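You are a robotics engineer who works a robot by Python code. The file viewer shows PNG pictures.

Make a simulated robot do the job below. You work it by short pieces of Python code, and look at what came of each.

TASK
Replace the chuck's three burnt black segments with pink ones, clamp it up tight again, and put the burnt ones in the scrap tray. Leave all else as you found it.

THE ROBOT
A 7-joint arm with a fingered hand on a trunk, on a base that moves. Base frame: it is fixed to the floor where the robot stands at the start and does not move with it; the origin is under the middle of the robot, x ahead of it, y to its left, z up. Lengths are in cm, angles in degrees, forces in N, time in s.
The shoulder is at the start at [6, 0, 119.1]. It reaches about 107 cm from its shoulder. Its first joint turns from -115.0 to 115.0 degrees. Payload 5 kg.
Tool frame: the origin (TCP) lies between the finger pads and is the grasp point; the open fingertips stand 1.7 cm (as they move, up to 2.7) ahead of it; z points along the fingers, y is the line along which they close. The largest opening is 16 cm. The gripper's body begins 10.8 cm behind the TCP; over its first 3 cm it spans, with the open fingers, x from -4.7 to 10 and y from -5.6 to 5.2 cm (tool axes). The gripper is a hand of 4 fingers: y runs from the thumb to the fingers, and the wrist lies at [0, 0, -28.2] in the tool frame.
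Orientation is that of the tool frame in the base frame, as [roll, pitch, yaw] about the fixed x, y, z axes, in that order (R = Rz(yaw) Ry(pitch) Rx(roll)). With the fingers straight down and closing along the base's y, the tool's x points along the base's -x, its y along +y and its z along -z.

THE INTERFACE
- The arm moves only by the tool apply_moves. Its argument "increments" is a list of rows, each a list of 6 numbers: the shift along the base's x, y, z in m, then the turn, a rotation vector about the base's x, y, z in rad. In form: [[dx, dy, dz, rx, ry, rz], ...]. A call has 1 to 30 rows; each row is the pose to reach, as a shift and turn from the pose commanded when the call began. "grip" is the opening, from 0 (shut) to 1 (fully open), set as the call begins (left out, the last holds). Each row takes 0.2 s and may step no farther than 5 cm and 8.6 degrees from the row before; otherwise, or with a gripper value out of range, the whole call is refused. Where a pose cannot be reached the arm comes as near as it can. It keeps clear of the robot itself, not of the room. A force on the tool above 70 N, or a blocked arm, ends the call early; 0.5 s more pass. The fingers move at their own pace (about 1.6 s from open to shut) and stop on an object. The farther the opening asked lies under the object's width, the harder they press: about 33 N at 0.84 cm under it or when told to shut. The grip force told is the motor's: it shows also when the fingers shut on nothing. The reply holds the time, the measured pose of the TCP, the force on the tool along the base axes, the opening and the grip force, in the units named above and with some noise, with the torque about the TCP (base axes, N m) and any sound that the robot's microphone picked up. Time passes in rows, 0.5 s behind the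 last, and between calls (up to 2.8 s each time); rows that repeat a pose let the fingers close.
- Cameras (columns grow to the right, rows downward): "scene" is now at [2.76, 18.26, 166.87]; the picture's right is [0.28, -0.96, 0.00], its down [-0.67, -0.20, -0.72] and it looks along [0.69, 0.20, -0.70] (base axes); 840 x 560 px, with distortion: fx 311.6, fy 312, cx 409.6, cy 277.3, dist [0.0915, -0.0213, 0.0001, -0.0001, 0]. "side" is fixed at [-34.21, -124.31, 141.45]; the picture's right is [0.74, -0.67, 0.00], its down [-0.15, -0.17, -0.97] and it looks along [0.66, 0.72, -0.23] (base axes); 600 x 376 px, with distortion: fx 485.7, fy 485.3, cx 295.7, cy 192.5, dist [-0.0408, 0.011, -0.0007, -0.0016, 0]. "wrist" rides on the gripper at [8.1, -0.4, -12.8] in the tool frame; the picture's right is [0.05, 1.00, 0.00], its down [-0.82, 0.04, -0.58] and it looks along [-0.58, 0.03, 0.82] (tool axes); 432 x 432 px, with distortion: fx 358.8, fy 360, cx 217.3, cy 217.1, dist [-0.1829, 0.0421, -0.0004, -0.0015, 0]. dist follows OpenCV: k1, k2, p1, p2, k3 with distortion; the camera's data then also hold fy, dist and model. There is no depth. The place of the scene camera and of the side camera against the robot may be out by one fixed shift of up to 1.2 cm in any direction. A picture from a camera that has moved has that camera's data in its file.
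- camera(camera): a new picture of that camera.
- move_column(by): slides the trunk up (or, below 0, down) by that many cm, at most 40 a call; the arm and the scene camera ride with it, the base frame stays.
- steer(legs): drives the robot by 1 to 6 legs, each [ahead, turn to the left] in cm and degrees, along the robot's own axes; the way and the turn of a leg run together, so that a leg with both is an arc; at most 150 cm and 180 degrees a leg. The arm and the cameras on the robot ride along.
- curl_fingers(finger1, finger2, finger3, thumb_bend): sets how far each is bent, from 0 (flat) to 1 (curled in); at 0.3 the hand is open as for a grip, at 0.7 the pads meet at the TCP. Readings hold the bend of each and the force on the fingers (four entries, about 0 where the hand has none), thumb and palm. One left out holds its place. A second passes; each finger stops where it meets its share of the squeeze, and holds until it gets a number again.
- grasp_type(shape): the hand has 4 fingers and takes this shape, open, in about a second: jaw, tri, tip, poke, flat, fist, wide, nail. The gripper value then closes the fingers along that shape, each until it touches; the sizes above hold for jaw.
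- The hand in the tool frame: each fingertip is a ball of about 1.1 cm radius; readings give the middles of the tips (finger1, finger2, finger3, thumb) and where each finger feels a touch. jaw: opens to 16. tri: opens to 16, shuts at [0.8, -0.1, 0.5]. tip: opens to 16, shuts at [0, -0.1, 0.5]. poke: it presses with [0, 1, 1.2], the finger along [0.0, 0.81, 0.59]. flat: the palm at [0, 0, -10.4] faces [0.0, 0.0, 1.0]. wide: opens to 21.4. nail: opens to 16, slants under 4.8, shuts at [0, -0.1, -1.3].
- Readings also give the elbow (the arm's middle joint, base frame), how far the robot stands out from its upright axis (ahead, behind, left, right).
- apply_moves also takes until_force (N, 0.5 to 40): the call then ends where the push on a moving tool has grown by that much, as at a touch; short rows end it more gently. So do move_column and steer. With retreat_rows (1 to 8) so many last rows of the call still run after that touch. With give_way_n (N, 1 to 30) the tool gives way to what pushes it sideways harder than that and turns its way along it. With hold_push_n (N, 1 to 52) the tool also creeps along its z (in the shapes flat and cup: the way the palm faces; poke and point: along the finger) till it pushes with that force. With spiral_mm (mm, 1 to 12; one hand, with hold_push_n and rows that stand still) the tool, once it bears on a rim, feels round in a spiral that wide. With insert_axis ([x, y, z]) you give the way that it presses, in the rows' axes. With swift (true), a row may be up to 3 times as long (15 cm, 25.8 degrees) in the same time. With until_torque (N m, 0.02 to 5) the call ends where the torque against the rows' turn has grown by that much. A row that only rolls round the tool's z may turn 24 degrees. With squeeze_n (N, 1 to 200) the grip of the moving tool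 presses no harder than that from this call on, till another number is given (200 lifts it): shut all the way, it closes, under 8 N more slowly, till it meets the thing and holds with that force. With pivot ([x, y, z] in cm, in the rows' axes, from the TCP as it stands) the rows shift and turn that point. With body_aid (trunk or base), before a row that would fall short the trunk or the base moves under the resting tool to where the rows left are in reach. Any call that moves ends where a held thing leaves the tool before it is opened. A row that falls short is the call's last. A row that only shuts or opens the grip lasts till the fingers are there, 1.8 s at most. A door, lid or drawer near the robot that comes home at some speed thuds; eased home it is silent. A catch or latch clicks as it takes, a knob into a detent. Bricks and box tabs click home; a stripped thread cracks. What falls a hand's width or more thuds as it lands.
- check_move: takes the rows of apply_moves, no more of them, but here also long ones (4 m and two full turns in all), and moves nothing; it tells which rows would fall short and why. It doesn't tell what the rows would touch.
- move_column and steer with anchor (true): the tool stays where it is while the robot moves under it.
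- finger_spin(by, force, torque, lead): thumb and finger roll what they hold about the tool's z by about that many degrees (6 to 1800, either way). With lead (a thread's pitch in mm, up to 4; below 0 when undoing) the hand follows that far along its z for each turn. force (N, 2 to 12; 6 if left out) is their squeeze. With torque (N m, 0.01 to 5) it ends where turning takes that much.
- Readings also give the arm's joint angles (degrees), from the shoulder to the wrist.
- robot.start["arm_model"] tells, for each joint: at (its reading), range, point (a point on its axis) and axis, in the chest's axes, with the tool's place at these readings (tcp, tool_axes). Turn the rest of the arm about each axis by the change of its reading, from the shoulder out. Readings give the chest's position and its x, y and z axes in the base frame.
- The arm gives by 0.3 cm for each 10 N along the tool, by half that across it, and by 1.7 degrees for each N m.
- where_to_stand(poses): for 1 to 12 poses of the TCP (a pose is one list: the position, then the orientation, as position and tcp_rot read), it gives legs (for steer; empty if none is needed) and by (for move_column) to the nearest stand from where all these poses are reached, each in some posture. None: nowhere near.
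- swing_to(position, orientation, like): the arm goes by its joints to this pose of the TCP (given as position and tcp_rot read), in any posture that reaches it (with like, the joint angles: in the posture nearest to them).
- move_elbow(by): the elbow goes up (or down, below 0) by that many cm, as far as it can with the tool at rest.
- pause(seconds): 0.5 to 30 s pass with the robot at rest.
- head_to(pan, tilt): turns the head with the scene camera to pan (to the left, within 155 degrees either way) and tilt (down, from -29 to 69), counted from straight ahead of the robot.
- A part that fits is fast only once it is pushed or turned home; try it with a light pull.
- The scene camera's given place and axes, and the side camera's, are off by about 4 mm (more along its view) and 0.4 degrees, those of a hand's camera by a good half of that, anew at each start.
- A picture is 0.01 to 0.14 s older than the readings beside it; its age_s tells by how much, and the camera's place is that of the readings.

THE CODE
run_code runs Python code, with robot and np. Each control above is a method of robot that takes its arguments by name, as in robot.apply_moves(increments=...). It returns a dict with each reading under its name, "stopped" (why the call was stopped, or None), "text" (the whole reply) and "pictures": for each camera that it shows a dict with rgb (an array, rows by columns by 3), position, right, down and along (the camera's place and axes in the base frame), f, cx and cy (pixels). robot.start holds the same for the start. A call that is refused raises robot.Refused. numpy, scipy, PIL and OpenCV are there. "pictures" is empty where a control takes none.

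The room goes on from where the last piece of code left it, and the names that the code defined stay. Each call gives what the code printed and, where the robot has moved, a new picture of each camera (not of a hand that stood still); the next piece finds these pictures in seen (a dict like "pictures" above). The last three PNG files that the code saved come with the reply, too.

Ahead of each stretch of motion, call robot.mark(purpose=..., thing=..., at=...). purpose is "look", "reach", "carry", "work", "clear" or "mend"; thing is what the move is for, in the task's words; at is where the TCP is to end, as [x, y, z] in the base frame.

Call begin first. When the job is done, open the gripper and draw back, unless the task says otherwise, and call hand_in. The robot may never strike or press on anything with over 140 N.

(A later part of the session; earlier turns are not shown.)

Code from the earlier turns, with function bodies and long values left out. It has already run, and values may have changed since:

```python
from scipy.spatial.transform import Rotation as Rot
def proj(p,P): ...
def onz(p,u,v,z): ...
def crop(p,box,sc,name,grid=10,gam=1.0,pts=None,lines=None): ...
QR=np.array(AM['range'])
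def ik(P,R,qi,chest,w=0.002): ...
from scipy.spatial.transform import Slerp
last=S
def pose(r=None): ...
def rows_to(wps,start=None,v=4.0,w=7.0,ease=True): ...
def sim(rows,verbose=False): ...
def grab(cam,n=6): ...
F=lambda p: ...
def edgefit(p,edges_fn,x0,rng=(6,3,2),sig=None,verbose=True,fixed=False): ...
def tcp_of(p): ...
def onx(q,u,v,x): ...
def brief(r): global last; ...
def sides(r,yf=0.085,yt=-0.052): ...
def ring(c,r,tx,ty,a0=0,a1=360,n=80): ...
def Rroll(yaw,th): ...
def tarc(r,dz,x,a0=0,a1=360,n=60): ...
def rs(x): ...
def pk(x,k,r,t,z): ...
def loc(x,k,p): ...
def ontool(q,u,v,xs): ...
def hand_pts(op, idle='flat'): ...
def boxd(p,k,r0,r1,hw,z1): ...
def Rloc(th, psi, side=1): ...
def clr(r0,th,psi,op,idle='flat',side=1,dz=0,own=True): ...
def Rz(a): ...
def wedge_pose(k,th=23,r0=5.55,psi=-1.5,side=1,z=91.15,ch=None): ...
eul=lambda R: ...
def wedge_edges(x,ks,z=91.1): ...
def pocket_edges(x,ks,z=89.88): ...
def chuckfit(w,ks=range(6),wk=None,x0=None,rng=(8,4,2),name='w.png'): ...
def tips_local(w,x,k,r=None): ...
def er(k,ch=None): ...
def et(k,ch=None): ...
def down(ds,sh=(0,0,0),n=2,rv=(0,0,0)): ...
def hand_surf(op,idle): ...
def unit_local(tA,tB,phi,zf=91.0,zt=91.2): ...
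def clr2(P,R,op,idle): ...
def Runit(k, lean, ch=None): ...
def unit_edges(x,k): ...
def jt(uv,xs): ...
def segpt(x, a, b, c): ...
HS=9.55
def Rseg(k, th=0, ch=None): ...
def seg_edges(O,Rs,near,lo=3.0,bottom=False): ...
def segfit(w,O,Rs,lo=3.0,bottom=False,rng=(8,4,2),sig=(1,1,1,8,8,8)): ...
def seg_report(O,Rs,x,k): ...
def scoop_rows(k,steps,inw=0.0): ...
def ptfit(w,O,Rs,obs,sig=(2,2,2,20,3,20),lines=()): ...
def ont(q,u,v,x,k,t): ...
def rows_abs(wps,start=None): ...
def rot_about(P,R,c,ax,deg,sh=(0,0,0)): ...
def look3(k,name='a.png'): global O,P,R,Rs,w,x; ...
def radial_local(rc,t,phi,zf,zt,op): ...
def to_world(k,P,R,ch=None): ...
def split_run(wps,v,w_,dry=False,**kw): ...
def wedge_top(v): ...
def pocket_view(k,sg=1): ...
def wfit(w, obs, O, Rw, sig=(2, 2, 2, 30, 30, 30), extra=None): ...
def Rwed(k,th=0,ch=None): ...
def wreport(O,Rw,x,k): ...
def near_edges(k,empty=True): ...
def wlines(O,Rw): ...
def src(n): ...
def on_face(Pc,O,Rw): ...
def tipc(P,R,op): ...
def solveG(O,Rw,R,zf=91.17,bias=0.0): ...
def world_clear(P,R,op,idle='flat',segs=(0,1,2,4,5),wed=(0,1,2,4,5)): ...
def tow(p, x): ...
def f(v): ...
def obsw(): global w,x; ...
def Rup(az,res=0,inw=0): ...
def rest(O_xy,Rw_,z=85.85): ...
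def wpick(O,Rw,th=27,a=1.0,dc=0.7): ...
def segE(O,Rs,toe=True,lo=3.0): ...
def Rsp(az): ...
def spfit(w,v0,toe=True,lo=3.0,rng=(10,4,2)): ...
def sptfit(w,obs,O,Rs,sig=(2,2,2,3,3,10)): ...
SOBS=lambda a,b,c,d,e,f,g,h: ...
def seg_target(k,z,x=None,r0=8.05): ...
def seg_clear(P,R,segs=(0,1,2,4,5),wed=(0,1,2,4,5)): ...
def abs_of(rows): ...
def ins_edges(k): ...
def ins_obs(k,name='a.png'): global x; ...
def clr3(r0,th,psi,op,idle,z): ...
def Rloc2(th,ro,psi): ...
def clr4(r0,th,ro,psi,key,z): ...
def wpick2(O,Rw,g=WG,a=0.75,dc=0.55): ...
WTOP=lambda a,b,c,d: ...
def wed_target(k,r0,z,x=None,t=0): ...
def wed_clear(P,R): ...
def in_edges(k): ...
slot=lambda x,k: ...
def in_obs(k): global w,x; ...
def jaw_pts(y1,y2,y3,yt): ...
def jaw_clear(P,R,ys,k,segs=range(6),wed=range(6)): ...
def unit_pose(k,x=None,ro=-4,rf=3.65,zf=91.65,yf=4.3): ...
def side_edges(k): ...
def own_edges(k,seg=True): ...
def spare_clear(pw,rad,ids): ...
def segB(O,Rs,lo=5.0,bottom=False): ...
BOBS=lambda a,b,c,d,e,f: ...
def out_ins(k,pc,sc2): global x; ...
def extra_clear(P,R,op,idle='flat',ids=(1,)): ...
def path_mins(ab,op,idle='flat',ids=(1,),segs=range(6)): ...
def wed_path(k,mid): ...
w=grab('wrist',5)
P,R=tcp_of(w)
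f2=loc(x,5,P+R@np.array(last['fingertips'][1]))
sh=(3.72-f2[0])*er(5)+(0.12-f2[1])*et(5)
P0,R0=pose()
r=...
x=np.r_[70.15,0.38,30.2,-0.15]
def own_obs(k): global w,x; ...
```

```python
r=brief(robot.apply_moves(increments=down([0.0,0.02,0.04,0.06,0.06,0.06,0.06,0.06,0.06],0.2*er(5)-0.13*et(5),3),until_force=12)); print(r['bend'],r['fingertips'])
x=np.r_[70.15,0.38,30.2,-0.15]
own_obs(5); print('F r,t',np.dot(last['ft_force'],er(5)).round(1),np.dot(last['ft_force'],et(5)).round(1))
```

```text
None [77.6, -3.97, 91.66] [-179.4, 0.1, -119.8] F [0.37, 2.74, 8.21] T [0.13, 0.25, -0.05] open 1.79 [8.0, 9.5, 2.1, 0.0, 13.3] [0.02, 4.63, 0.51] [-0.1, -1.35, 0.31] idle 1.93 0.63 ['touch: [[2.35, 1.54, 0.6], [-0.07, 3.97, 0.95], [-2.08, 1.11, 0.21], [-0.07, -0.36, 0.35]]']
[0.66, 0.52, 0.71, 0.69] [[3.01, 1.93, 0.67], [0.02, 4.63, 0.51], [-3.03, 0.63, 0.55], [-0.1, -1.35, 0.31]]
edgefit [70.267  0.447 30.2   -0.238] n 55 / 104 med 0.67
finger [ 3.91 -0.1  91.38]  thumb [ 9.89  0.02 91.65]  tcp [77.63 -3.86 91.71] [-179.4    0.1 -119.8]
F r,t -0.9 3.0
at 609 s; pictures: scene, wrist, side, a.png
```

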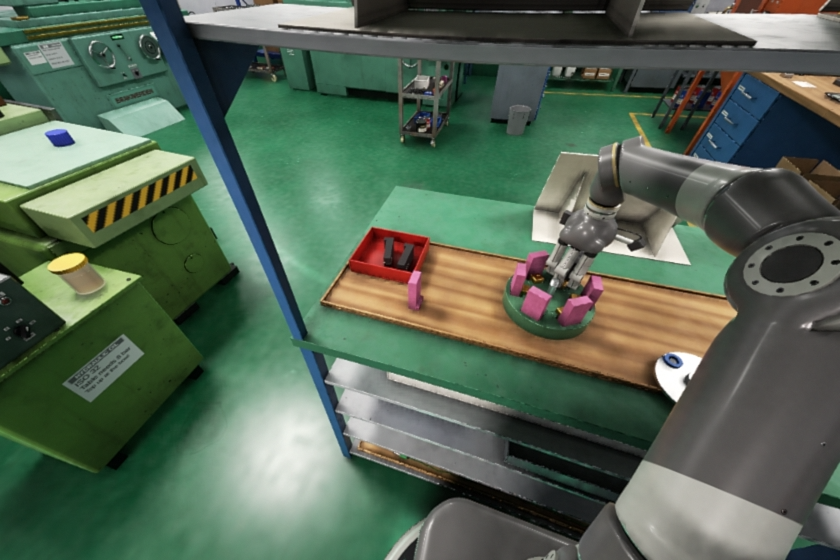

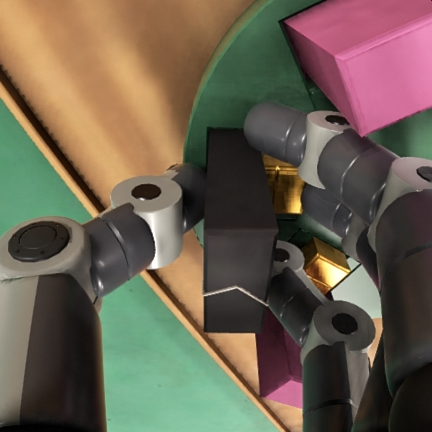

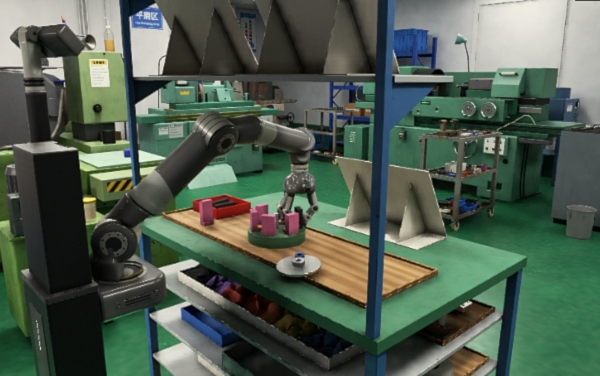

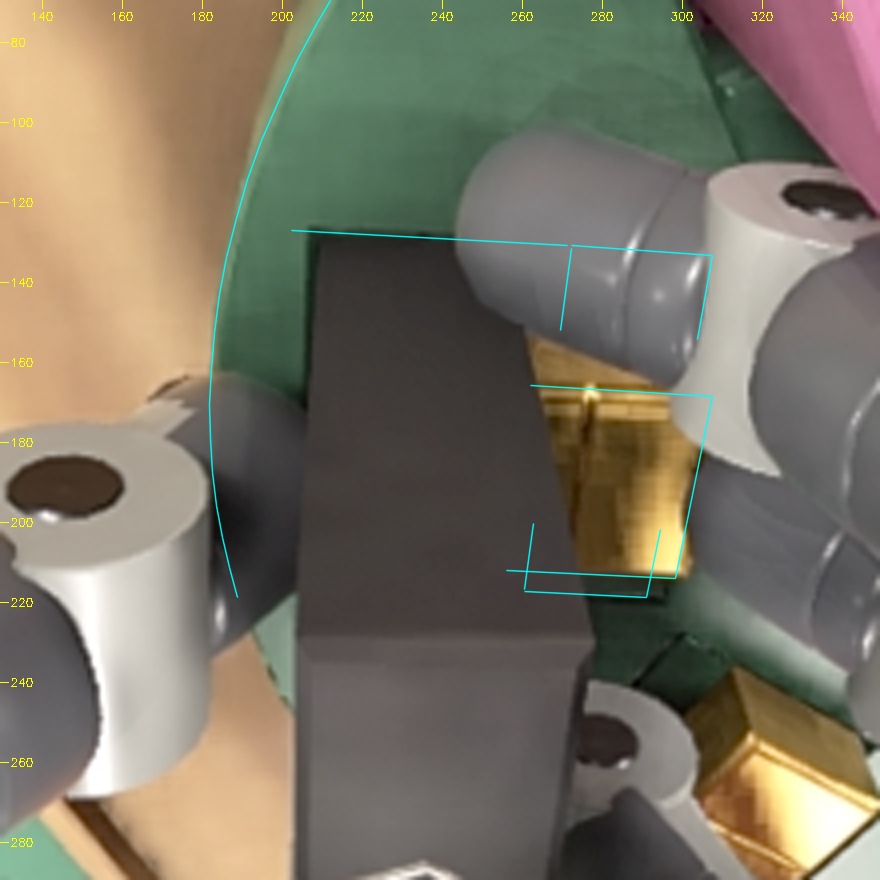

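```python
r=brief(robot.apply_moves(increments=down([-0.05,-0.1,-0.14,-0.14,-0.14,-0.14,-0.14,-0.14]),grip=0.0,squeeze_n=23)); print(r['bend'],r['fingertips'],r['finger_force'])
x=np.r_[70.15,0.38,30.2,-0.15]
own_obs(5); print('F r,t',np.dot(last['ft_force'],er(5)).round(1),np.dot(last['ft_force'],et(5)).round(1))
```

```text
None [77.57, -3.98, 91.65] [-179.4, 0.1, -119.8] F [2.14, 2.53, 6.7] T [0.1, 0.23, -0.1] open 1.76 [9.4, 12.8, 2.5, 0.1, 19.5] [0.03, 4.63, 0.6] [0.08, -1.28, 0.3] idle 1.93 0.58 ['touch: [[2.35, 1.57, 0.69], [-0.01, 4.05, 0.8], [-2.13, 1.03, 0.19], [0.03, -0.45, 0.31]]']
[0.66, 0.52, 0.72, 0.69] [[3.01, 1.93, 0.67], [0.03, 4.63, 0.6], [-2.98, 0.58, 0.52], [0.08, -1.28, 0.3]] 23.3
edgefit [70.301  0.453 30.195 -0.289] n 60 / 104 med 0.67
finger [ 3.87 -0.15 91.34]  thumb [ 9.78 -0.2  91.71]  tcp [77.61 -3.87 91.7 ] [-179.3    0.1 -119.8]
F r,t 0.8 3.0
at 611 s; pictures: scene, wrist, side, a.png
```

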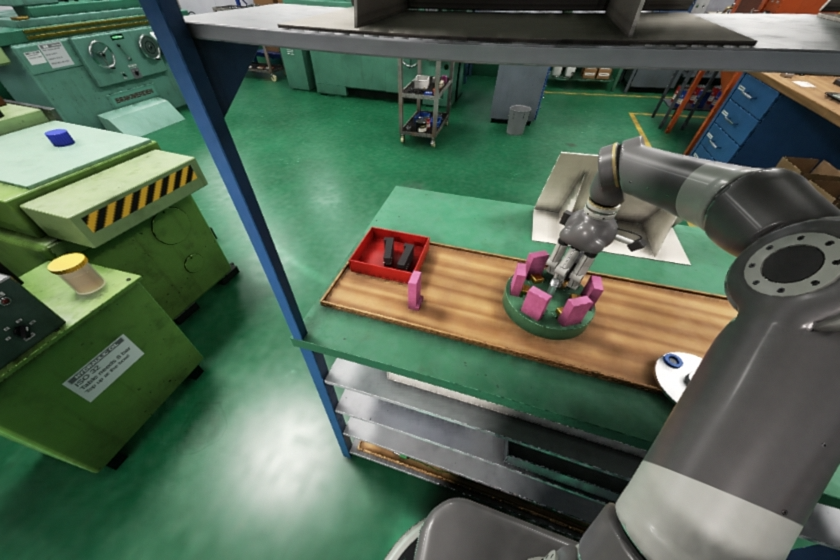

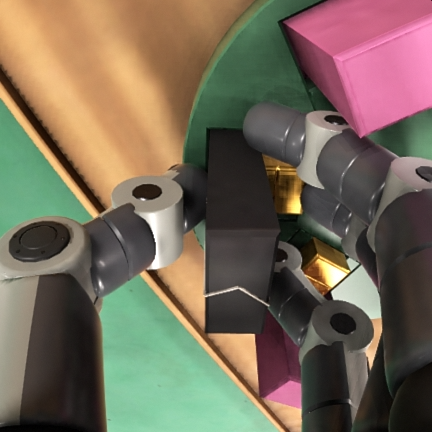

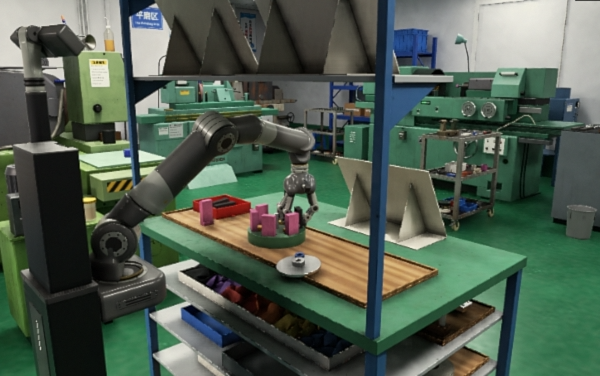

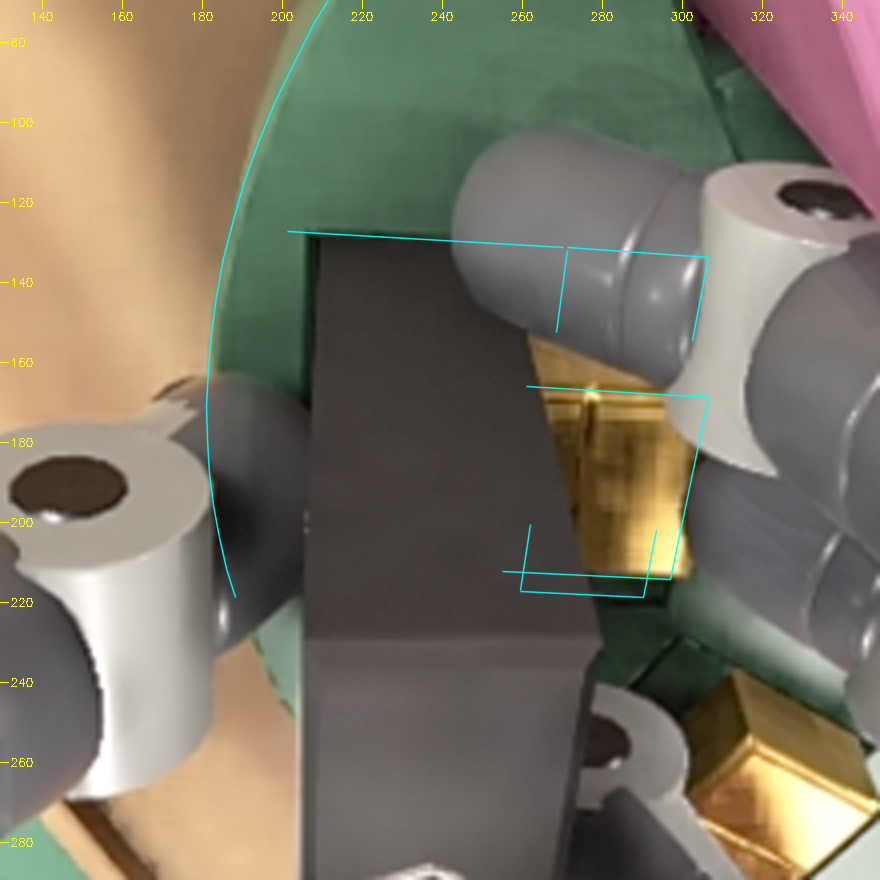

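```python
r=brief(robot.apply_moves(increments=down([-0.04,-0.08,-0.1,-0.1,-0.1],-0.1*et(5),4),grip=0.0,squeeze_n=4)); print(r['bend'],r['fingertips'],r['finger_force'])
print('F r,t',np.dot(last['ft_force'],er(5)).round(1),np.dot(last['ft_force'],et(5)).round(1))
r=brief(robot.apply_moves(increments=down([0]*8),grip=0.0,squeeze_n=20)); print(r['bend'],r['fingertips'],r['finger_force'])
x=np.r_[70.15,0.38,30.2,-0.15]
own_obs(5); print('F r,t',np.dot(last['ft_force'],er(5)).round(1),np.dot(last['ft_force'],et(5)).round(1))
```

```text
None [77.54, -3.97, 91.69] [-179.3, 0.2, -119.9] F [3.0, 3.8, 4.3] T [0.08, 0.18, -0.14] open 1.76 [3.8, 6.0, 4.2, 0.1, 3.1] [0.03, 4.69, 0.58] [-0.03, -1.49, 0.41] idle 1.93 0.79 ['touch: [[2.22, 1.45, 0.61], [-0.04, 4.15, 0.97], [-2.11, 1.09, 0.33], [-0.05, -0.43, 0.48]]']
[0.66, 0.52, 0.71, 0.68] [[3.01, 1.93, 0.67], [0.03, 4.69, 0.58], [-2.95, 0.79, 0.53], [-0.03, -1.49, 0.41]] 4.4
F r,t 0.8 4.8
None [77.52, -4.0, 91.68] [-179.5, 0.2, -119.8] F [1.4, 3.24, 4.31] T [0.13, 0.18, -0.13] open 1.66 [8.6, 11.8, 6.0, 0.0, 16.2] [0.03, 4.69, 0.58] [-0.06, -1.27, 0.37] idle 1.66 0.65 ['touch: [[2.17, 1.61, 0.46], [-0.04, 4.13, 1.04], [-2.19, 1.14, 0.27], [-0.01, -0.38, 0.35]]']
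[0.67, 0.52, 0.71, 0.69] [[3.01, 1.66, 0.44], [0.03, 4.69, 0.58], [-2.97, 0.65, 0.63], [-0.06, -1.27, 0.37]] 19.6
edgefit [70.055  0.181 30.2    0.272] n 44 / 104 med 0.31
finger [ 4.    0.08 90.7 ]  thumb [ 9.95  0.17 90.98]  tcp [77.64 -4.04 91.61] [-179.4    0.2 -119.8]
F r,t -0.7 2.7
at 614 s; pictures: scene, wrist, side, a.png
```

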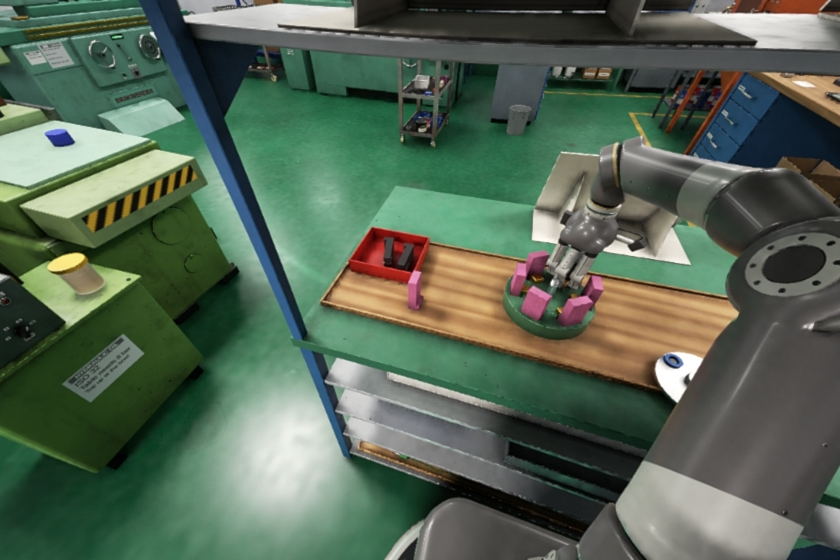

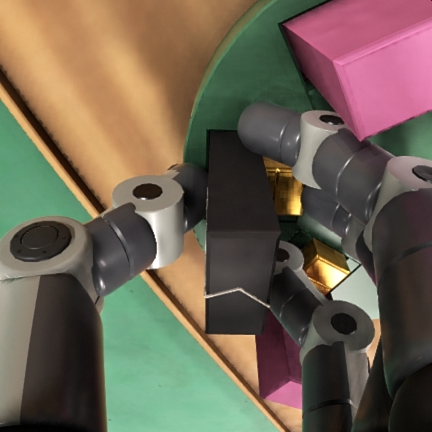

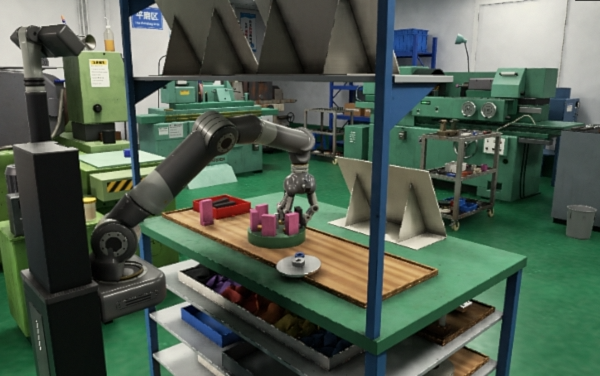

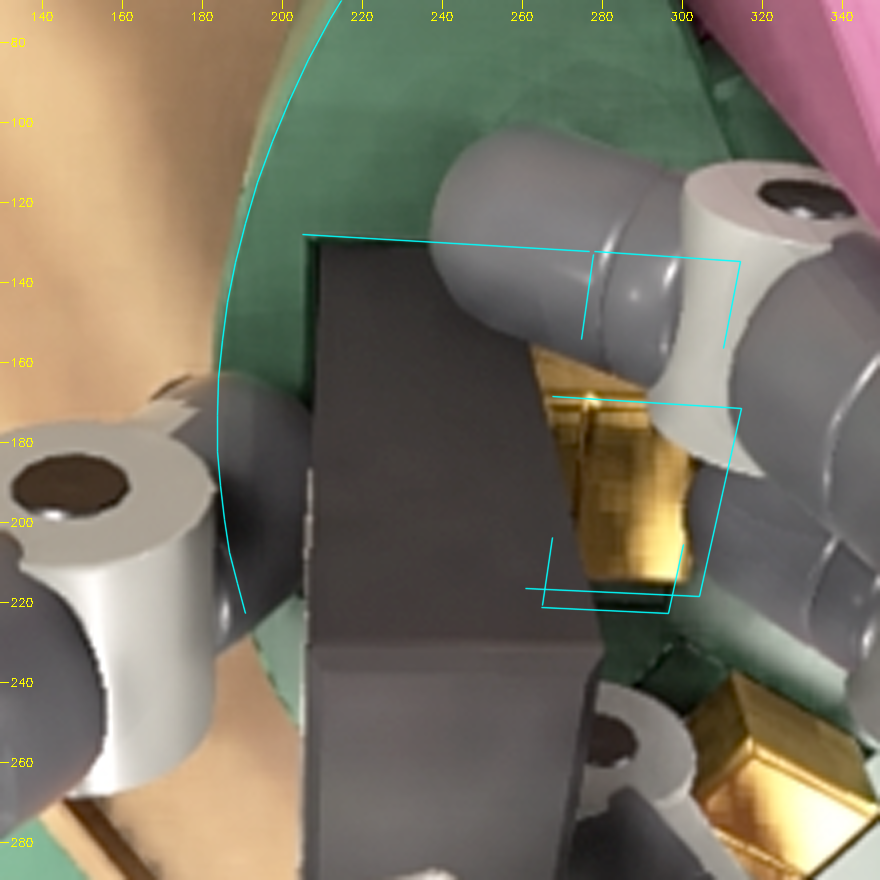

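```python
r=brief(robot.apply_moves(increments=down([0]*9,0.1*et(5),9))); print(r['bend'],r['fingertips'],r['finger_force'])
w=grab('wrist',3); crop(w,(130,70,350,290),4,'a.png',grid=20,gam=.6)
Fm=last.get('mean force',last['ft_force']); print('F r,t',np.dot(Fm,er(5)).round(1),np.dot(Fm,et(5)).round(1))
```

```text
None [77.53, -3.99, 91.68] [-179.5, 0.2, -119.8] F [0.8, 1.0, 5.1] T [0.11, 0.22, -0.04] open 1.63 [8.9, 12.9, 6.0, 0.0, 15.9] [0.03, 4.69, 0.58] [0.0, -1.34, 0.29] idle 1.62 0.65 ['touch: [[2.2, 1.6, 0.5], [0.01, 4.1, 1.01], [-2.13, 1.12, 0.21], [0.02, -0.45, 0.36]]']
[0.68, 0.52, 0.71, 0.69] [[2.95, 1.62, 0.55], [0.03, 4.69, 0.58], [-2.97, 0.65, 0.63], [0.0, -1.34, 0.29]] 20.0
F r,t 0.2 1.3
at 616 s; pictures: scene, wrist, side, a.png
```

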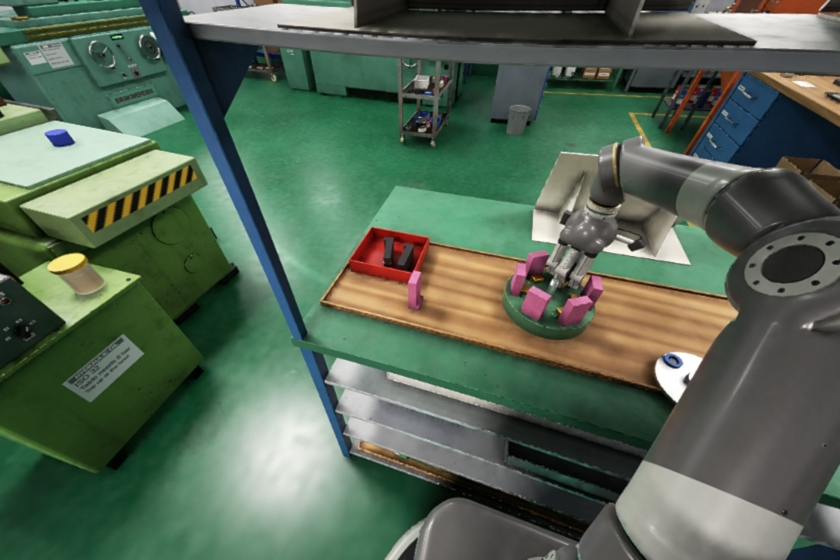

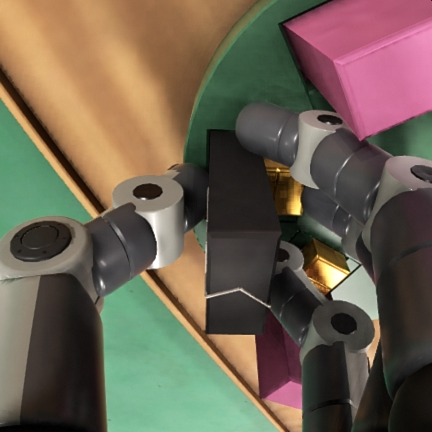

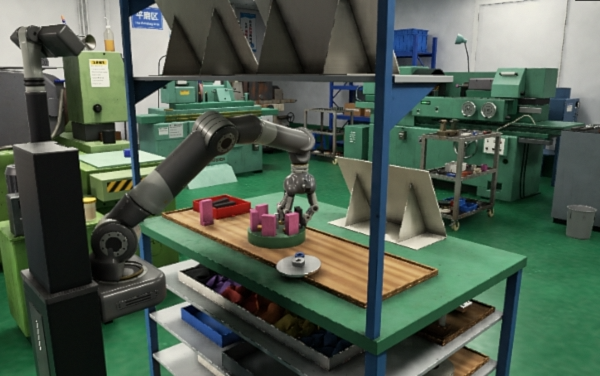

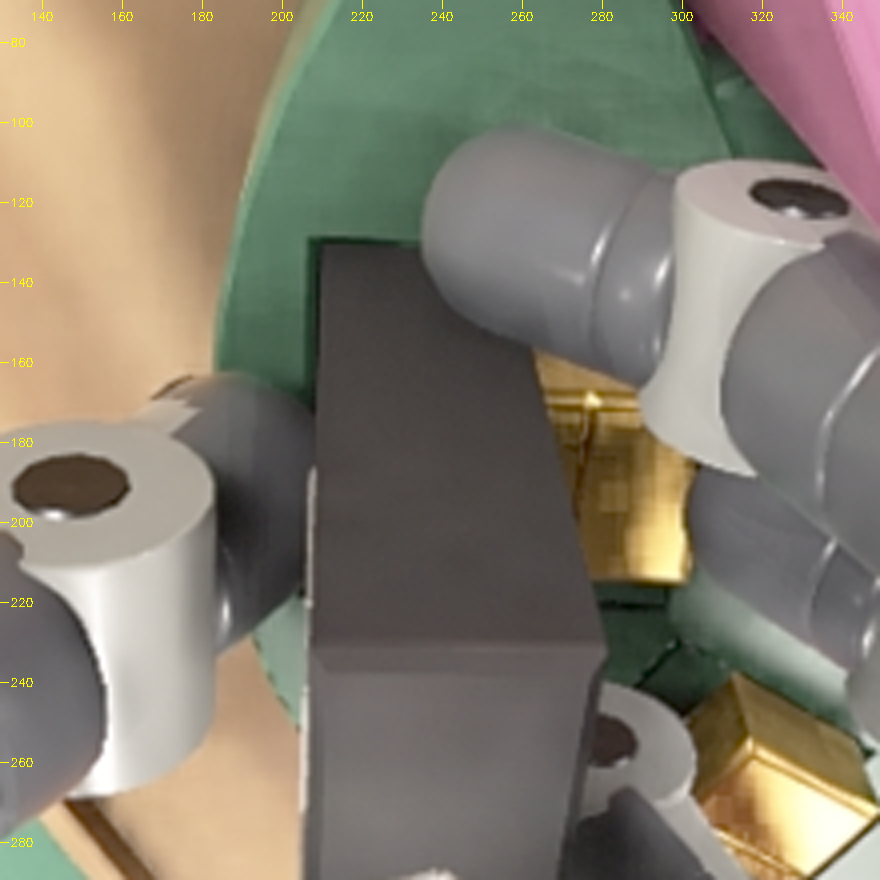

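```python
print(QR)
qn=np.array(last['joint angles'],float); chest=np.array(last['chest position'])
def body_pts(P,R):
    B=np.array([[a,b,c] for a in(-5,-2.5,0,2.5,5) for b in(-5.6,-2.8,0,2.6,5.2) for c in(-10.8,-13,-16.7)]+[[10,0,-12.8],[10,2,-12.8],[10,-2,-12.8]])@R.T+P
    return B
for spot in [(72,-17),(74,-19),(76,-21),(72,-22),(70,-24),(75,-24)]:
    for az in (270,300,330,0,240):
        Pq,Rq=wpick2(np.r_[spot,85.85],Rup(az))
        m=path_mins([(Pq,Rq)],3.6); 
        qq,e=ik(Pq,Rq,np.array([10,50,10,50,-40,130,-110.]),chest,w=0.01)
        print(spot,az,np.round(eul(Rq)).astype(int),{k:round(v,1) for k,v in m.items() if k in('seg','body','disc','palm')},qq.round(0).astype(int),round(e,2))
```

```text
[[-112.  112.]
 [ -18.  155.]
 [-147.  147.]
 [   2.  147.]
 [-164.  164.]
 [-164.  164.]
 [-172.  172.]]
(72, -17) 270 [177 -38  86] {'seg': 7.6, 'body': 6.4, 'disc': 3.8, 'palm': 12.2} [ 27  43  -9  73   8 103 -72] 0.03
(72, -17) 300 [177 -38 116] {'seg': 7.1, 'body': 6.1, 'disc': 5.1, 'palm': 12.1} [ 29  58   5  46 -27 133 -99] 0.01
(72, -17) 330 [177 -38 146] {'seg': 1.2, 'body': 2.1, 'disc': 7.8, 'palm': 9.6} [  25   66   13   30  -72  164 -144] 1.73
(72, -17) 0 [177 -38 176] {'seg': -0.8, 'body': -1.8, 'disc': 9.4, 'palm': 6.9} [  16   65    7   32  -83  164 -172] 2.7
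(72, -17) 240 [177 -38  56] {'seg': 6.0, 'body': 4.8, 'disc': 5.6, 'palm': 9.2} [ 19  31 -20  96  32  78 -51] 0.05
(74, -19) 270 [177 -38  86] {'seg': 9.6, 'body': 8.4, 'disc': 4.4, 'palm': 13.9} [ 29  48  -6  64   4 107 -71] 0.03
(74, -19) 300 [177 -38 116] {'seg': 9.7, 'body': 8.6, 'disc': 6.7, 'palm': 14.5} [  30   67    7   28  -40  148 -107] 0.06
(74, -19) 330 [177 -38 146] {'seg': 3.9, 'body': 3.9, 'disc': 9.1, 'palm': 12.2} [  25   68   13   26  -73  164 -145] 3.54
(74, -19) 0 [177 -38 176] {'seg': 0.2, 'body': 0.7, 'disc': 10.6, 'palm': 9.3} [  18   67   11   28  -87  164 -172] 4.38
(74, -19) 240 [177 -38  56] {'seg': 8.0, 'body': 6.8, 'disc': 5.5, 'palm': 10.6} [ 21  35 -19  89  31  81 -50] 0.05
(76, -21) 270 [177 -38  86] {'seg': 11.6, 'body': 10.6, 'disc': 5.7, 'palm': 15.9} [ 32  53  -2  55   0 111 -70] 0.03
(76, -21) 300 [177 -38 116] {'seg': 12.4, 'body': 11.2, 'disc': 8.4, 'palm': 16.4} [  30   74    7   14  -53  164 -119] 1.53
(76, -21) 330 [177 -38 146] {'seg': 6.7, 'body': 6.4, 'disc': 10.7, 'palm': 14.8} [  25   70   12   22  -73  164 -146] 5.41
(76, -21) 0 [177 -38 176] {'seg': 1.4, 'body': 2.1, 'disc': 12.2, 'palm': 11.8} [  18   68   11   25  -87  162 -172] 6.11
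(76, -21) 240 [177 -38  56] {'seg': 10.1, 'body': 9.0, 'disc': 5.8, 'palm': 12.5} [ 23  38 -17  83  29  83 -49] 0.04
(72, -22) 270 [177 -38  86] {'seg': 12.6, 'body': 11.4, 'disc': 2.8, 'palm': 16.8} [ 32  48  -6  64   2 109 -75] 0.03
(72, -22) 300 [177 -38 116] {'seg': 11.3, 'body': 10.5, 'disc': 5.0, 'palm': 16.4} [  32   65    6   31  -41  148 -111] 0.06
(72, -22) 330 [177 -38 146] {'seg': 5.0, 'body': 4.6, 'disc': 6.6, 'palm': 13.5} [  27   67   11   28  -73  164 -148] 3.17
(72, -22) 0 [177 -38 176] {'seg': -0.0, 'body': 1.4, 'disc': 8.2, 'palm': 10.5} [  21   65   12   31  -87  161 -172] 3.73
(72, -22) 240 [177 -38  56] {'seg': 11.0, 'body': 9.8, 'disc': 3.0, 'palm': 13.8} [ 23  35 -20  89  30  84 -54] 0.05
(70, -24) 270 [177 -38  86] {'seg': 14.6, 'body': 13.5, 'disc': 1.7, 'palm': 18.5} [ 34  47  -7  66   1 110 -78] 0.03
(70, -24) 300 [177 -38 116] {'seg': 12.2, 'body': 11.0, 'disc': 3.2, 'palm': 17.7} [  35   63    6   36  -40  146 -111] 0.04
(70, -24) 330 [177 -38 146] {'seg': 5.8, 'body': 5.1, 'disc': 4.5, 'palm': 14.6} [  29   66   10   30  -73  164 -151] 2.59
(70, -24) 0 [177 -38 176] {'seg': 1.8, 'body': 2.1, 'disc': 6.1, 'palm': 11.8} [  23   64   12   33  -87  160 -172] 2.97
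(70, -24) 240 [177 -38  56] {'seg': 13.0, 'body': 12.0, 'disc': 1.6, 'palm': 16.1} [ 25  35 -21  90  29  86 -57] 0.04
(75, -24) 270 [177 -38  86] {'seg': 14.6, 'body': 13.4, 'disc': 4.9, 'palm': 18.6} [ 35  55  -1  51  -3 114 -72] 0.03
(75, -24) 300 [177 -38 116] {'seg': 14.6, 'body': 13.7, 'disc': 7.9, 'palm': 18.8} [  32   74   10   15  -57  164 -121] 2.04
(75, -24) 330 [177 -38 146] {'seg': 8.2, 'body': 7.7, 'disc': 9.5, 'palm': 16.6} [  27   70   11   22  -73  164 -149] 5.68
(75, -24) 0 [177 -38 176] {'seg': 3.5, 'body': 3.2, 'disc': 11.1, 'palm': 13.5} [  21   68   12   25  -88  160 -172] 6.12
(75, -24) 240 [177 -38  56] {'seg': 13.0, 'body': 11.9, 'disc': 4.2, 'palm': 15.4} [ 26  40 -17  80  28  86 -51] 0.04
at 616 s; pictures: none, as the robot has not moved
```

```python
sc=grab('scene',4); qs=F(sc); print('bracket base',[onz(qs,u,v,85.0).round(1) for u,v in((533,240),(690,263),(656,256),(560,243))])
x=np.r_[70.1,0.27,30.3,-0.08]; CH=x[:3].copy()
P,R=tcp_of(w); P0,R0=pose()
Ut=np.array([0,0.62,0])+[0,0,(P0[2]-87.35)]; Rut=R0.T@Rseg(5,0,x); print(Ut,Rut.round(2))
azp=275; WP5=np.array([72.5,-17.5,85.85]); eo=Rsp(azp)[:,0]
RP=Rsp(azp+180)@Rut.T; PP=WP5+3.3*eo-RP@Ut; print(PP,eul(RP))
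def carry5(P0,R0):
    sl=Slerp([0,1],Rot.from_matrix([R0,RP])); e5=er(5)
    first=[(P0+[0,0,h],R0) for h in (0.3,0.75,1.2,1.5)]
    wps=[(P0+2.3*e5+[0,0,1.65],R0),(P0+6.3*e5+[0,0,1.65],sl(.03).as_matrix()),(np.array([81.5,-13.5,95.0]),sl(.35).as_matrix()),(np.array([76,-19.0,93.4]),sl(.8).as_matrix()),(PP+[0,0,0.9],RP)]
    rr=rows_to(wps,start=first[-1],v=2.0,w=6.5); return first+[(first[-1][0]+100*np.array(a[:3]),Rot.from_rotvec(a[3:]).as_matrix()@R0) for a in rr]
ab=carry5(P0+[0,0,1.85],R0); sim(rows_abs(ab))
for p,R_ in ab:
    c=jaw_clear(p,R_,(1.6,4.7,0.65,-1.35),5); g_=np.array([[a,b,0] for a in(-1,3.3) for b in(2.2,-2.2)]); f=p+(Ut+g_@Rut.T)@R_.T
    print(p.round(1),c['nb'],c['stud'][0],'foot z',f[:,2].min().round(1),'r',np.hypot(*(f[:,:2]-CH[:2]).T).min().round(1))
print(robot.check_move(increments=rows_abs([(P0+[0,0,1.85],R0)]+ab))['text'])
```

```text
bracket base [array([99.3,  2.6, 85. ]), array([ 99.8, -39.2,  85. ]), array([100.7, -31.2,  85. ]), array([99.9, -5.4, 85. ])]
[0.   0.62 4.33] [[ 0.    1.   -0.  ]
 [ 1.   -0.   -0.01]
 [-0.01 -0.   -1.  ]]
[ 72.822 -21.369  90.185] [-179.5, 0.200000000000013, -175.10000000000002]
n 19 end q [  50.   43.   51.   77.  -60.   90. -120.] max err 0.0 min shelf gap 8.6
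[77.5 -4.  93.8] [4.01, 5.45, 0.72] 0.48 foot z 89.5 r 5.2
[77.5 -4.  94.3] [4.01, 5.45, 0.72] 0.59 foot z 89.9 r 5.2
[77.5 -4.  94.7] [4.01, 5.45, 0.72] 0.8 foot z 90.4 r 5.2
[77.5 -4.  95. ] [4.01, 5.45, 0.72] 0.96 foot z 90.7 r 5.2
[78.1 -4.3 95.1] [3.85, 5.92, 0.74] 1.55 foot z 90.7 r 5.8
[79.4 -5.  95.2] [3.72, 7.04, 0.95] 2.88 foot z 90.8 r 7.1
[81.  -6.  95.2] [3.66, 8.65, 2.43] 4.71 foot z 90.8 r 9.0
[82.7 -6.9 95.2] [4.11, 10.3, 3.92] 6.59 foot z 90.8 r 10.8
[82.6 -8.7 95.1] [4.01, 10.2, 3.83] 7.43 foot z 90.8 r 11.7
[ 82.2 -10.5  95.1] [3.68, 10.0, 3.62] 8.23 foot z 90.7 r 12.5
[ 81.8 -12.4  95. ] [3.61, 10.16, 3.79] 9.22 foot z 90.7 r 13.5
[ 81.  -14.   94.8] [3.29, 10.23, 3.9] 9.94 foot z 90.5 r 14.2
[ 79.6 -15.4  94.5] [2.77, 10.01, 3.74] 10.24 foot z 90.1 r 14.6
[ 78.3 -16.7  94.1] [2.73, 10.14, 3.84] 10.72 foot z 89.7 r 15.1
[ 77.  -18.   93.7] [3.04, 10.6, 4.3] 11.36 foot z 89.3 r 15.8
[ 75.6 -19.3  93.1] [3.55, 11.27, 4.95] 12.05 foot z 88.8 r 16.5
[ 74.3 -20.3  92.2] [4.08, 11.93, 5.5] 12.57 foot z 87.8 r 17.2
[ 73.3 -21.   91.4] [4.64, 12.55, 6.06] 13.04 foot z 87.1 r 17.7
[ 72.8 -21.4  91.1] [4.96, 12.87, 6.33] 13.28 foot z 86.8 r 18.0
every row is in reach
fingertips at the last pose, as now bent (base frame): [[69.8, -20.3, 90.3], [72.5, -17.0, 90.1], [75.9, -20.7, 90.2], [73.1, -22.9, 90.5]]
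at 616 s; pictures: scene, wrist, side
```

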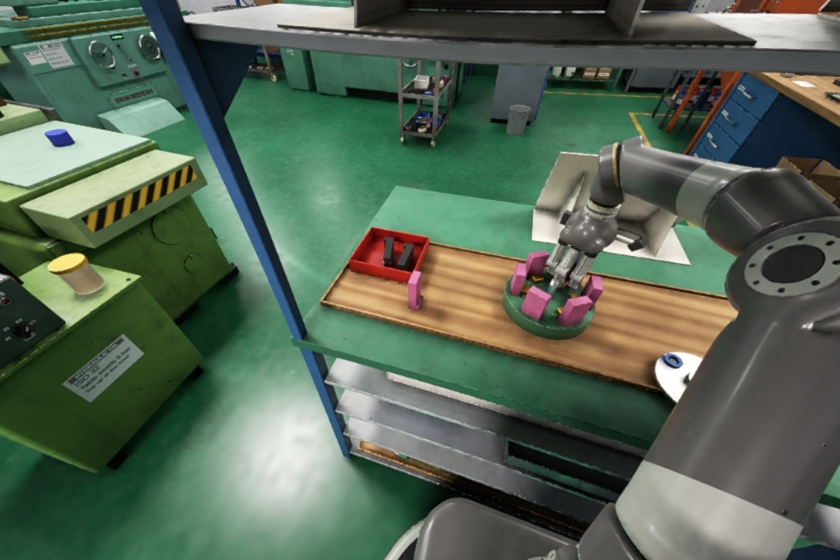

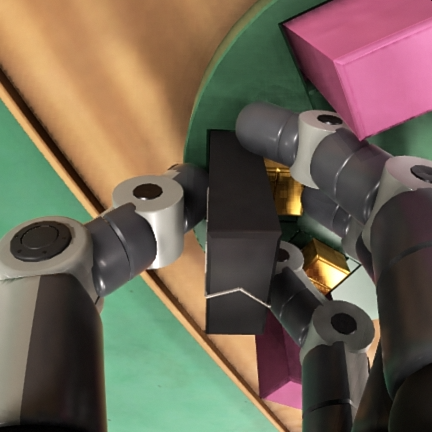

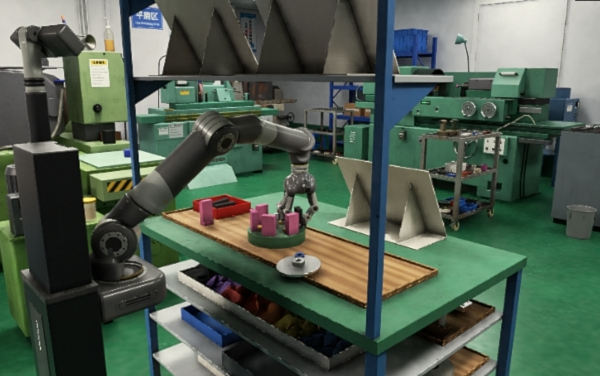

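```python
robot.mark(purpose='carry',thing='far burnt segment with its wedge, out onto the board',at=[float(a) for a in PP])
r=brief(robot.apply_moves(increments=down([-0.1,-0.25,-0.5,-0.85,-1.25,-1.65,-1.95,-1.95],0.03*et(5),2),squeeze_n=11,until_force=16)); print(r['bend'],r['fingertips'])
w1=r['pictures'].get('wrist')
Fz=r.get('mean force',r['ft_force'])[2]
ok=r['stopped'] is None and -6.5<Fz<-2.6 and r['finger forces'][1]>1.5 and r['fingertips'][1][1]>4.35
print('ok',ok,Fz)
if ok:
    P0,R0=pose(); ab=carry5(P0,R0)
    r=brief(robot.apply_moves(increments=rows_abs(ab))); print(r['bend'],r['fingertips'])
    r=brief(robot.apply_moves(increments=down([0.25,0.5,0.7,0.85,1.0,1.15,1.3,1.45]),until_force=6)); print(r['bend'])
w=grab('wrist',3); crop(w,(130,70,380,340),3.2,'a.png',grid=20,gam=.6)
if w1: crop(w1,(130,70,380,340),3.2,'b.png',grid=20,gam=.6)
```

```text
None [77.61, -4.27, 93.51] [-179.0, 0.0, -119.7] F [-2.2, 1.3, -3.4] T [0.04, 0.03, 0.0] open 1.57 [7.2, 6.9, 5.9, 0.1, 6.6] [0.03, 4.69, 0.58] [-0.06, -1.41, 0.49] idle 1.73 0.75 ['touch: [[2.19, 1.69, 0.6], [0.03, 3.98, 0.77], [-2.26, 1.08, 0.3], [-0.07, -0.32, 0.46]]']
[0.67, 0.52, 0.71, 0.69] [[2.96, 1.73, 0.54], [0.03, 4.69, 0.58], [-3.01, 0.75, 0.65], [-0.06, -1.41, 0.49]]
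ok True -3.4
None [72.97, -21.28, 91.05] [-179.5, 0.2, -175.1] F [-0.2, 0.3, -2.6] T [-0.01, 0.05, 0.01] open 0.74 [7.0, 0.0, 6.8, 0.1, 5.3] [0.02, 3.54, 0.62] [0.03, -0.82, 0.26] idle 1.47 0.39 ['touch: [[2.17, 1.94, 0.12], -, [-2.09, 2.29, -1.26], [-0.11, 0.24, 0.4]]']
[0.68, 0.58, 0.72, 0.71] [[2.95, 1.47, 0.59], [0.02, 3.54, 0.62], [-3.0, 0.39, 0.48], [0.03, -0.82, 0.26]]
stopped in row 4: the force on the tool changed by as much as was asked; the commanded pose now lies on the row's line, as far along as the tool got [72.95, -21.23, 90.73] [-179.5, 0.2, -175.1] F [0.3, 0.0, -0.7] T [0.05, 0.01, 0.01] open 0.74 [7.8, 0.1, 7.6, 0.0, 5.5] [0.02, 3.54, 0.62] [-0.07, -0.77, 0.19] idle 1.35 0.31 ['touch: [[2.23, 1.89, 0.1], -, [-2.21, 2.34, -1.22], [-0.1, 0.27, 0.24]]']
[0.68, 0.58, 0.72, 0.72]
at 623 s; pictures: scene, wrist, side, a.png
```

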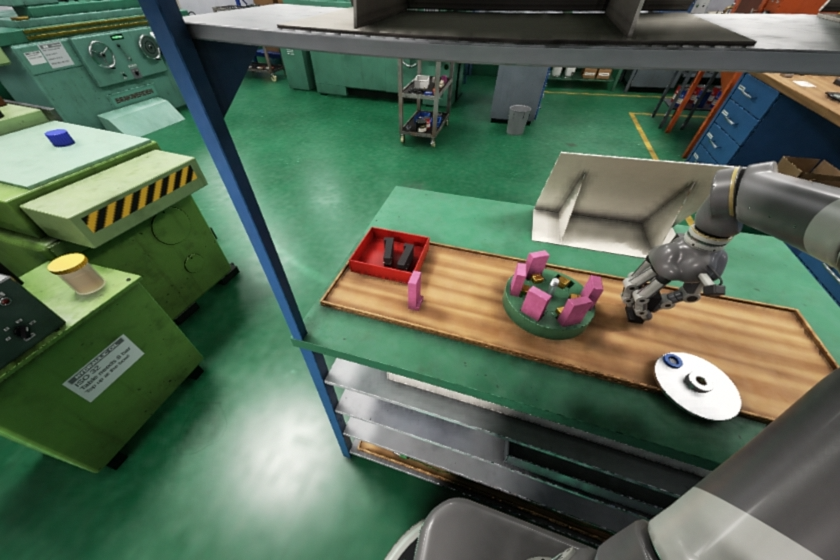

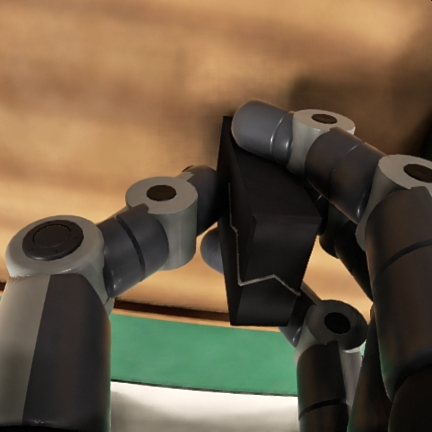

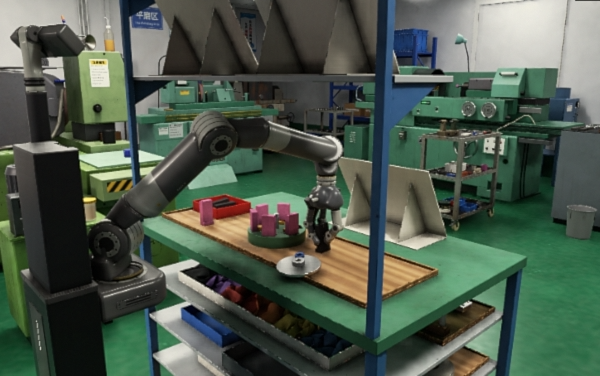

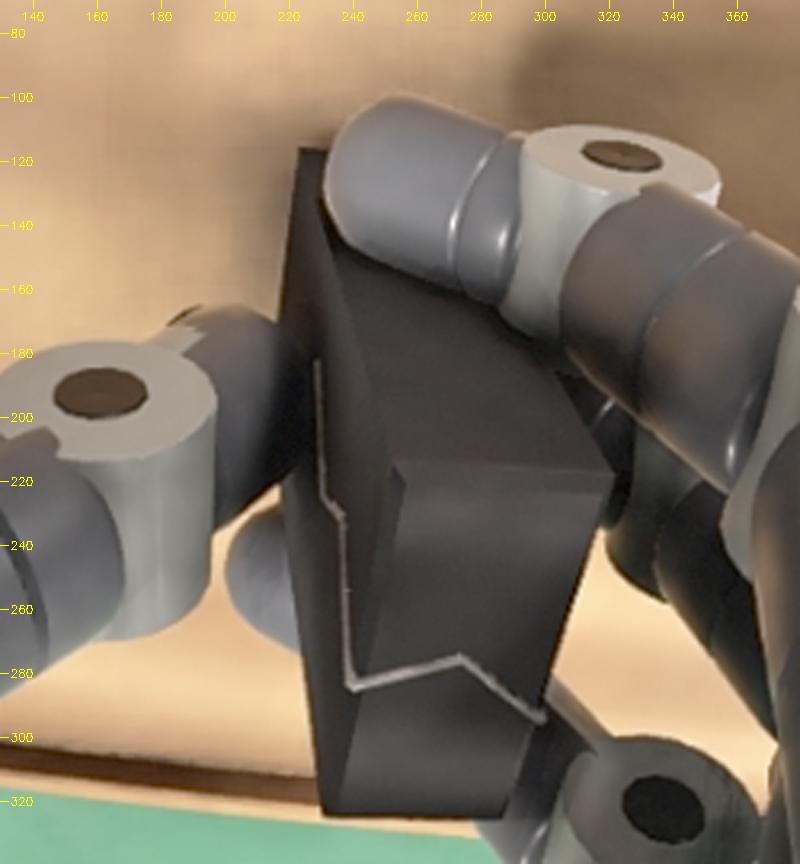

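```python
sc=grab('scene',12); crop(sc,(500,245,620,345),9,'s.png',gam=.7)
sd=grab('side',12); crop(sd,(245,190,345,270),10,'c.png',gam=.7)
print(last['text'])
```

```text
clock: 623.1
position: [72.95, -21.23, 90.73]
tcp_rot: [-179.5, 0.2, -175.1]
ft_force: [0.3, 0.0, -0.7]
wrist_torque: [0.05, 0.01, 0.01]
opening: 0.74
finger_force: 11.5
shape: jaw
bend: [0.68, 0.58, 0.72, 0.72]
finger forces: [7.8, 0.1, 7.6, 0.0, 5.5, 0.0]
fingertips: [[3.08, 1.35, 0.57], [0.02, 3.54, 0.62], [-3.04, 0.31, 0.44], [-0.07, -0.77, 0.19]]
touch: [[2.23, 1.89, 0.1], -, [-2.21, 2.34, -1.22], [-0.1, 0.27, 0.24]]
joint angles: [45.9, 40.4, 42.8, 76.8, -53.3, 86.8, -122.3]
elbow: [34.47, -17.83, 126.9]
joints allow a turn about the tool's z of: [360.0, -50.0]
trunk travel left (down, up): [-60.3, 38.7]
robot x, y, heading: [7.48, -0.03, 0.1]
stands out: [71.7, 30.2, 34.5, 34.5]
chest position: [7.31, -0.01, 99.44]
chest axes: [[1.0, -0.0002, -0.0002], [0.0002, 1.0, 0.0001], [0.0002, -0.0001, 1.0]]
head pan, tilt: [16.6, 44.3]
stopped in row 4: the force on the tool changed by as much as was asked; the commanded pose now lies on the row's line, as far along as the tool got
at 623 s; pictures: s.png, c.png
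```

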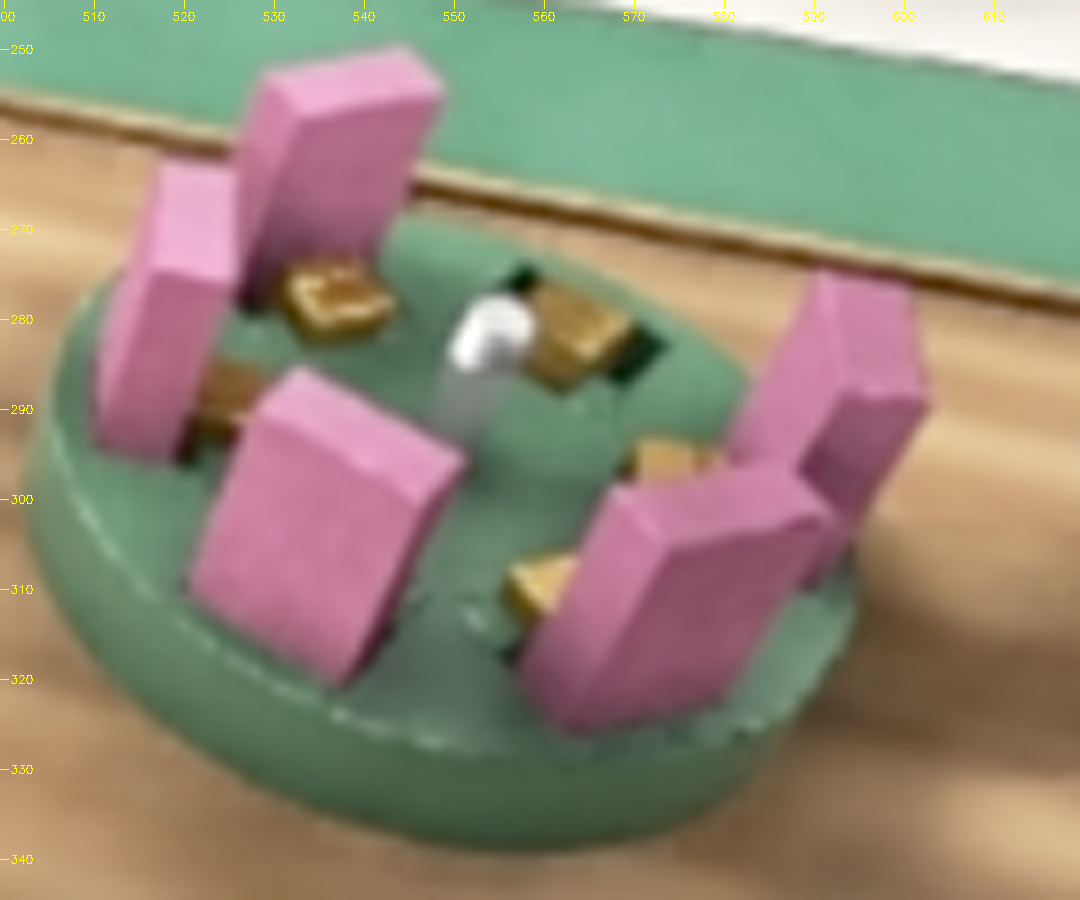

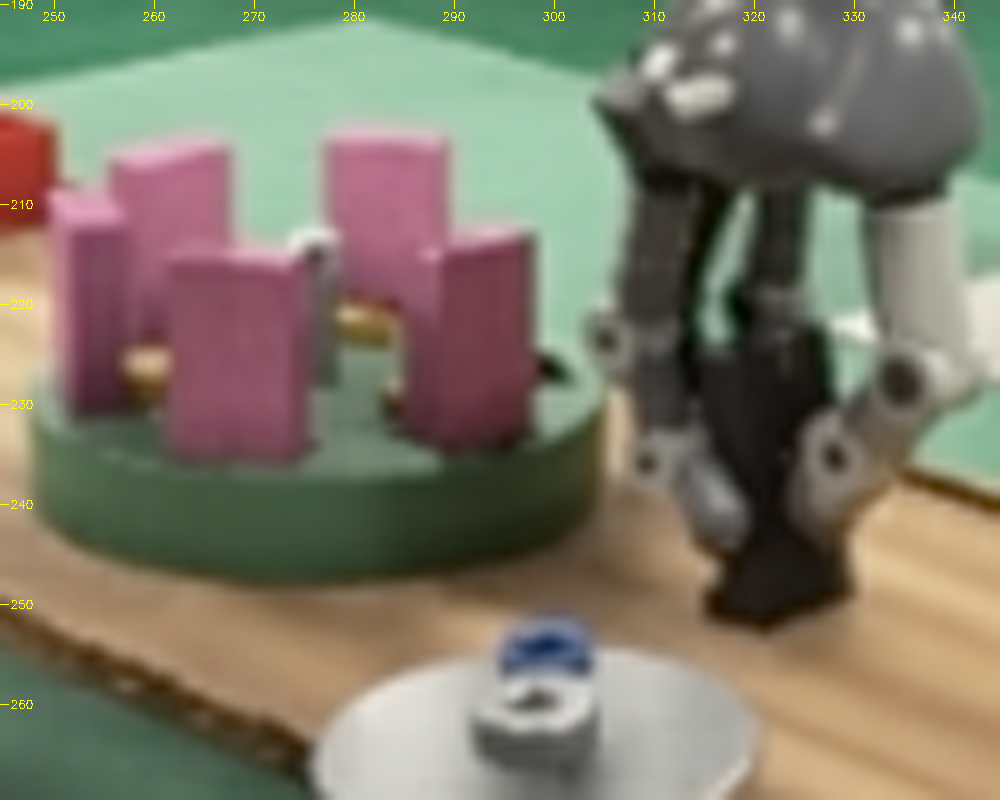

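```python
crop(sc,(340,215,440,295),10,'s.png',gam=.7)
P,R=tcp_of(w); q=F(w)
O,Rs=ptfit(w,P+R@Ut,R@Rut,[((1,2.2,HS),(323,218)),((-1,2.2,HS),(254,215)),((-1,-2.2,HS),(232,325.3)),((1,-2.2,HS),(287.5,325.7)),((-1,2.2,0),(223.5,115.7))],sig=(2,2,.5,5,20,10))
Ut,Rut=R.T@(O-P),R.T@Rs; print(Ut.round(2),Rut.round(3),'foot z',[(O+Rs@[a,b,0])[2].round(2) for a in(-1,1.75) for b in(2.2,-2.2)])
```

```text
res [-0.2  0.7 -0.  -0.6 -0.2 -0.1  0.6 -0.  -0.1 -0.1]
[-0.3   1.14  4.5 ] [[-0.07   0.996  0.059]
 [ 0.995  0.066  0.068]
 [ 0.064  0.063 -0.996]] foot z [np.float64(85.99), np.float64(86.28), np.float64(85.79), np.float64(86.08)]
at 623 s; pictures: s.png
```

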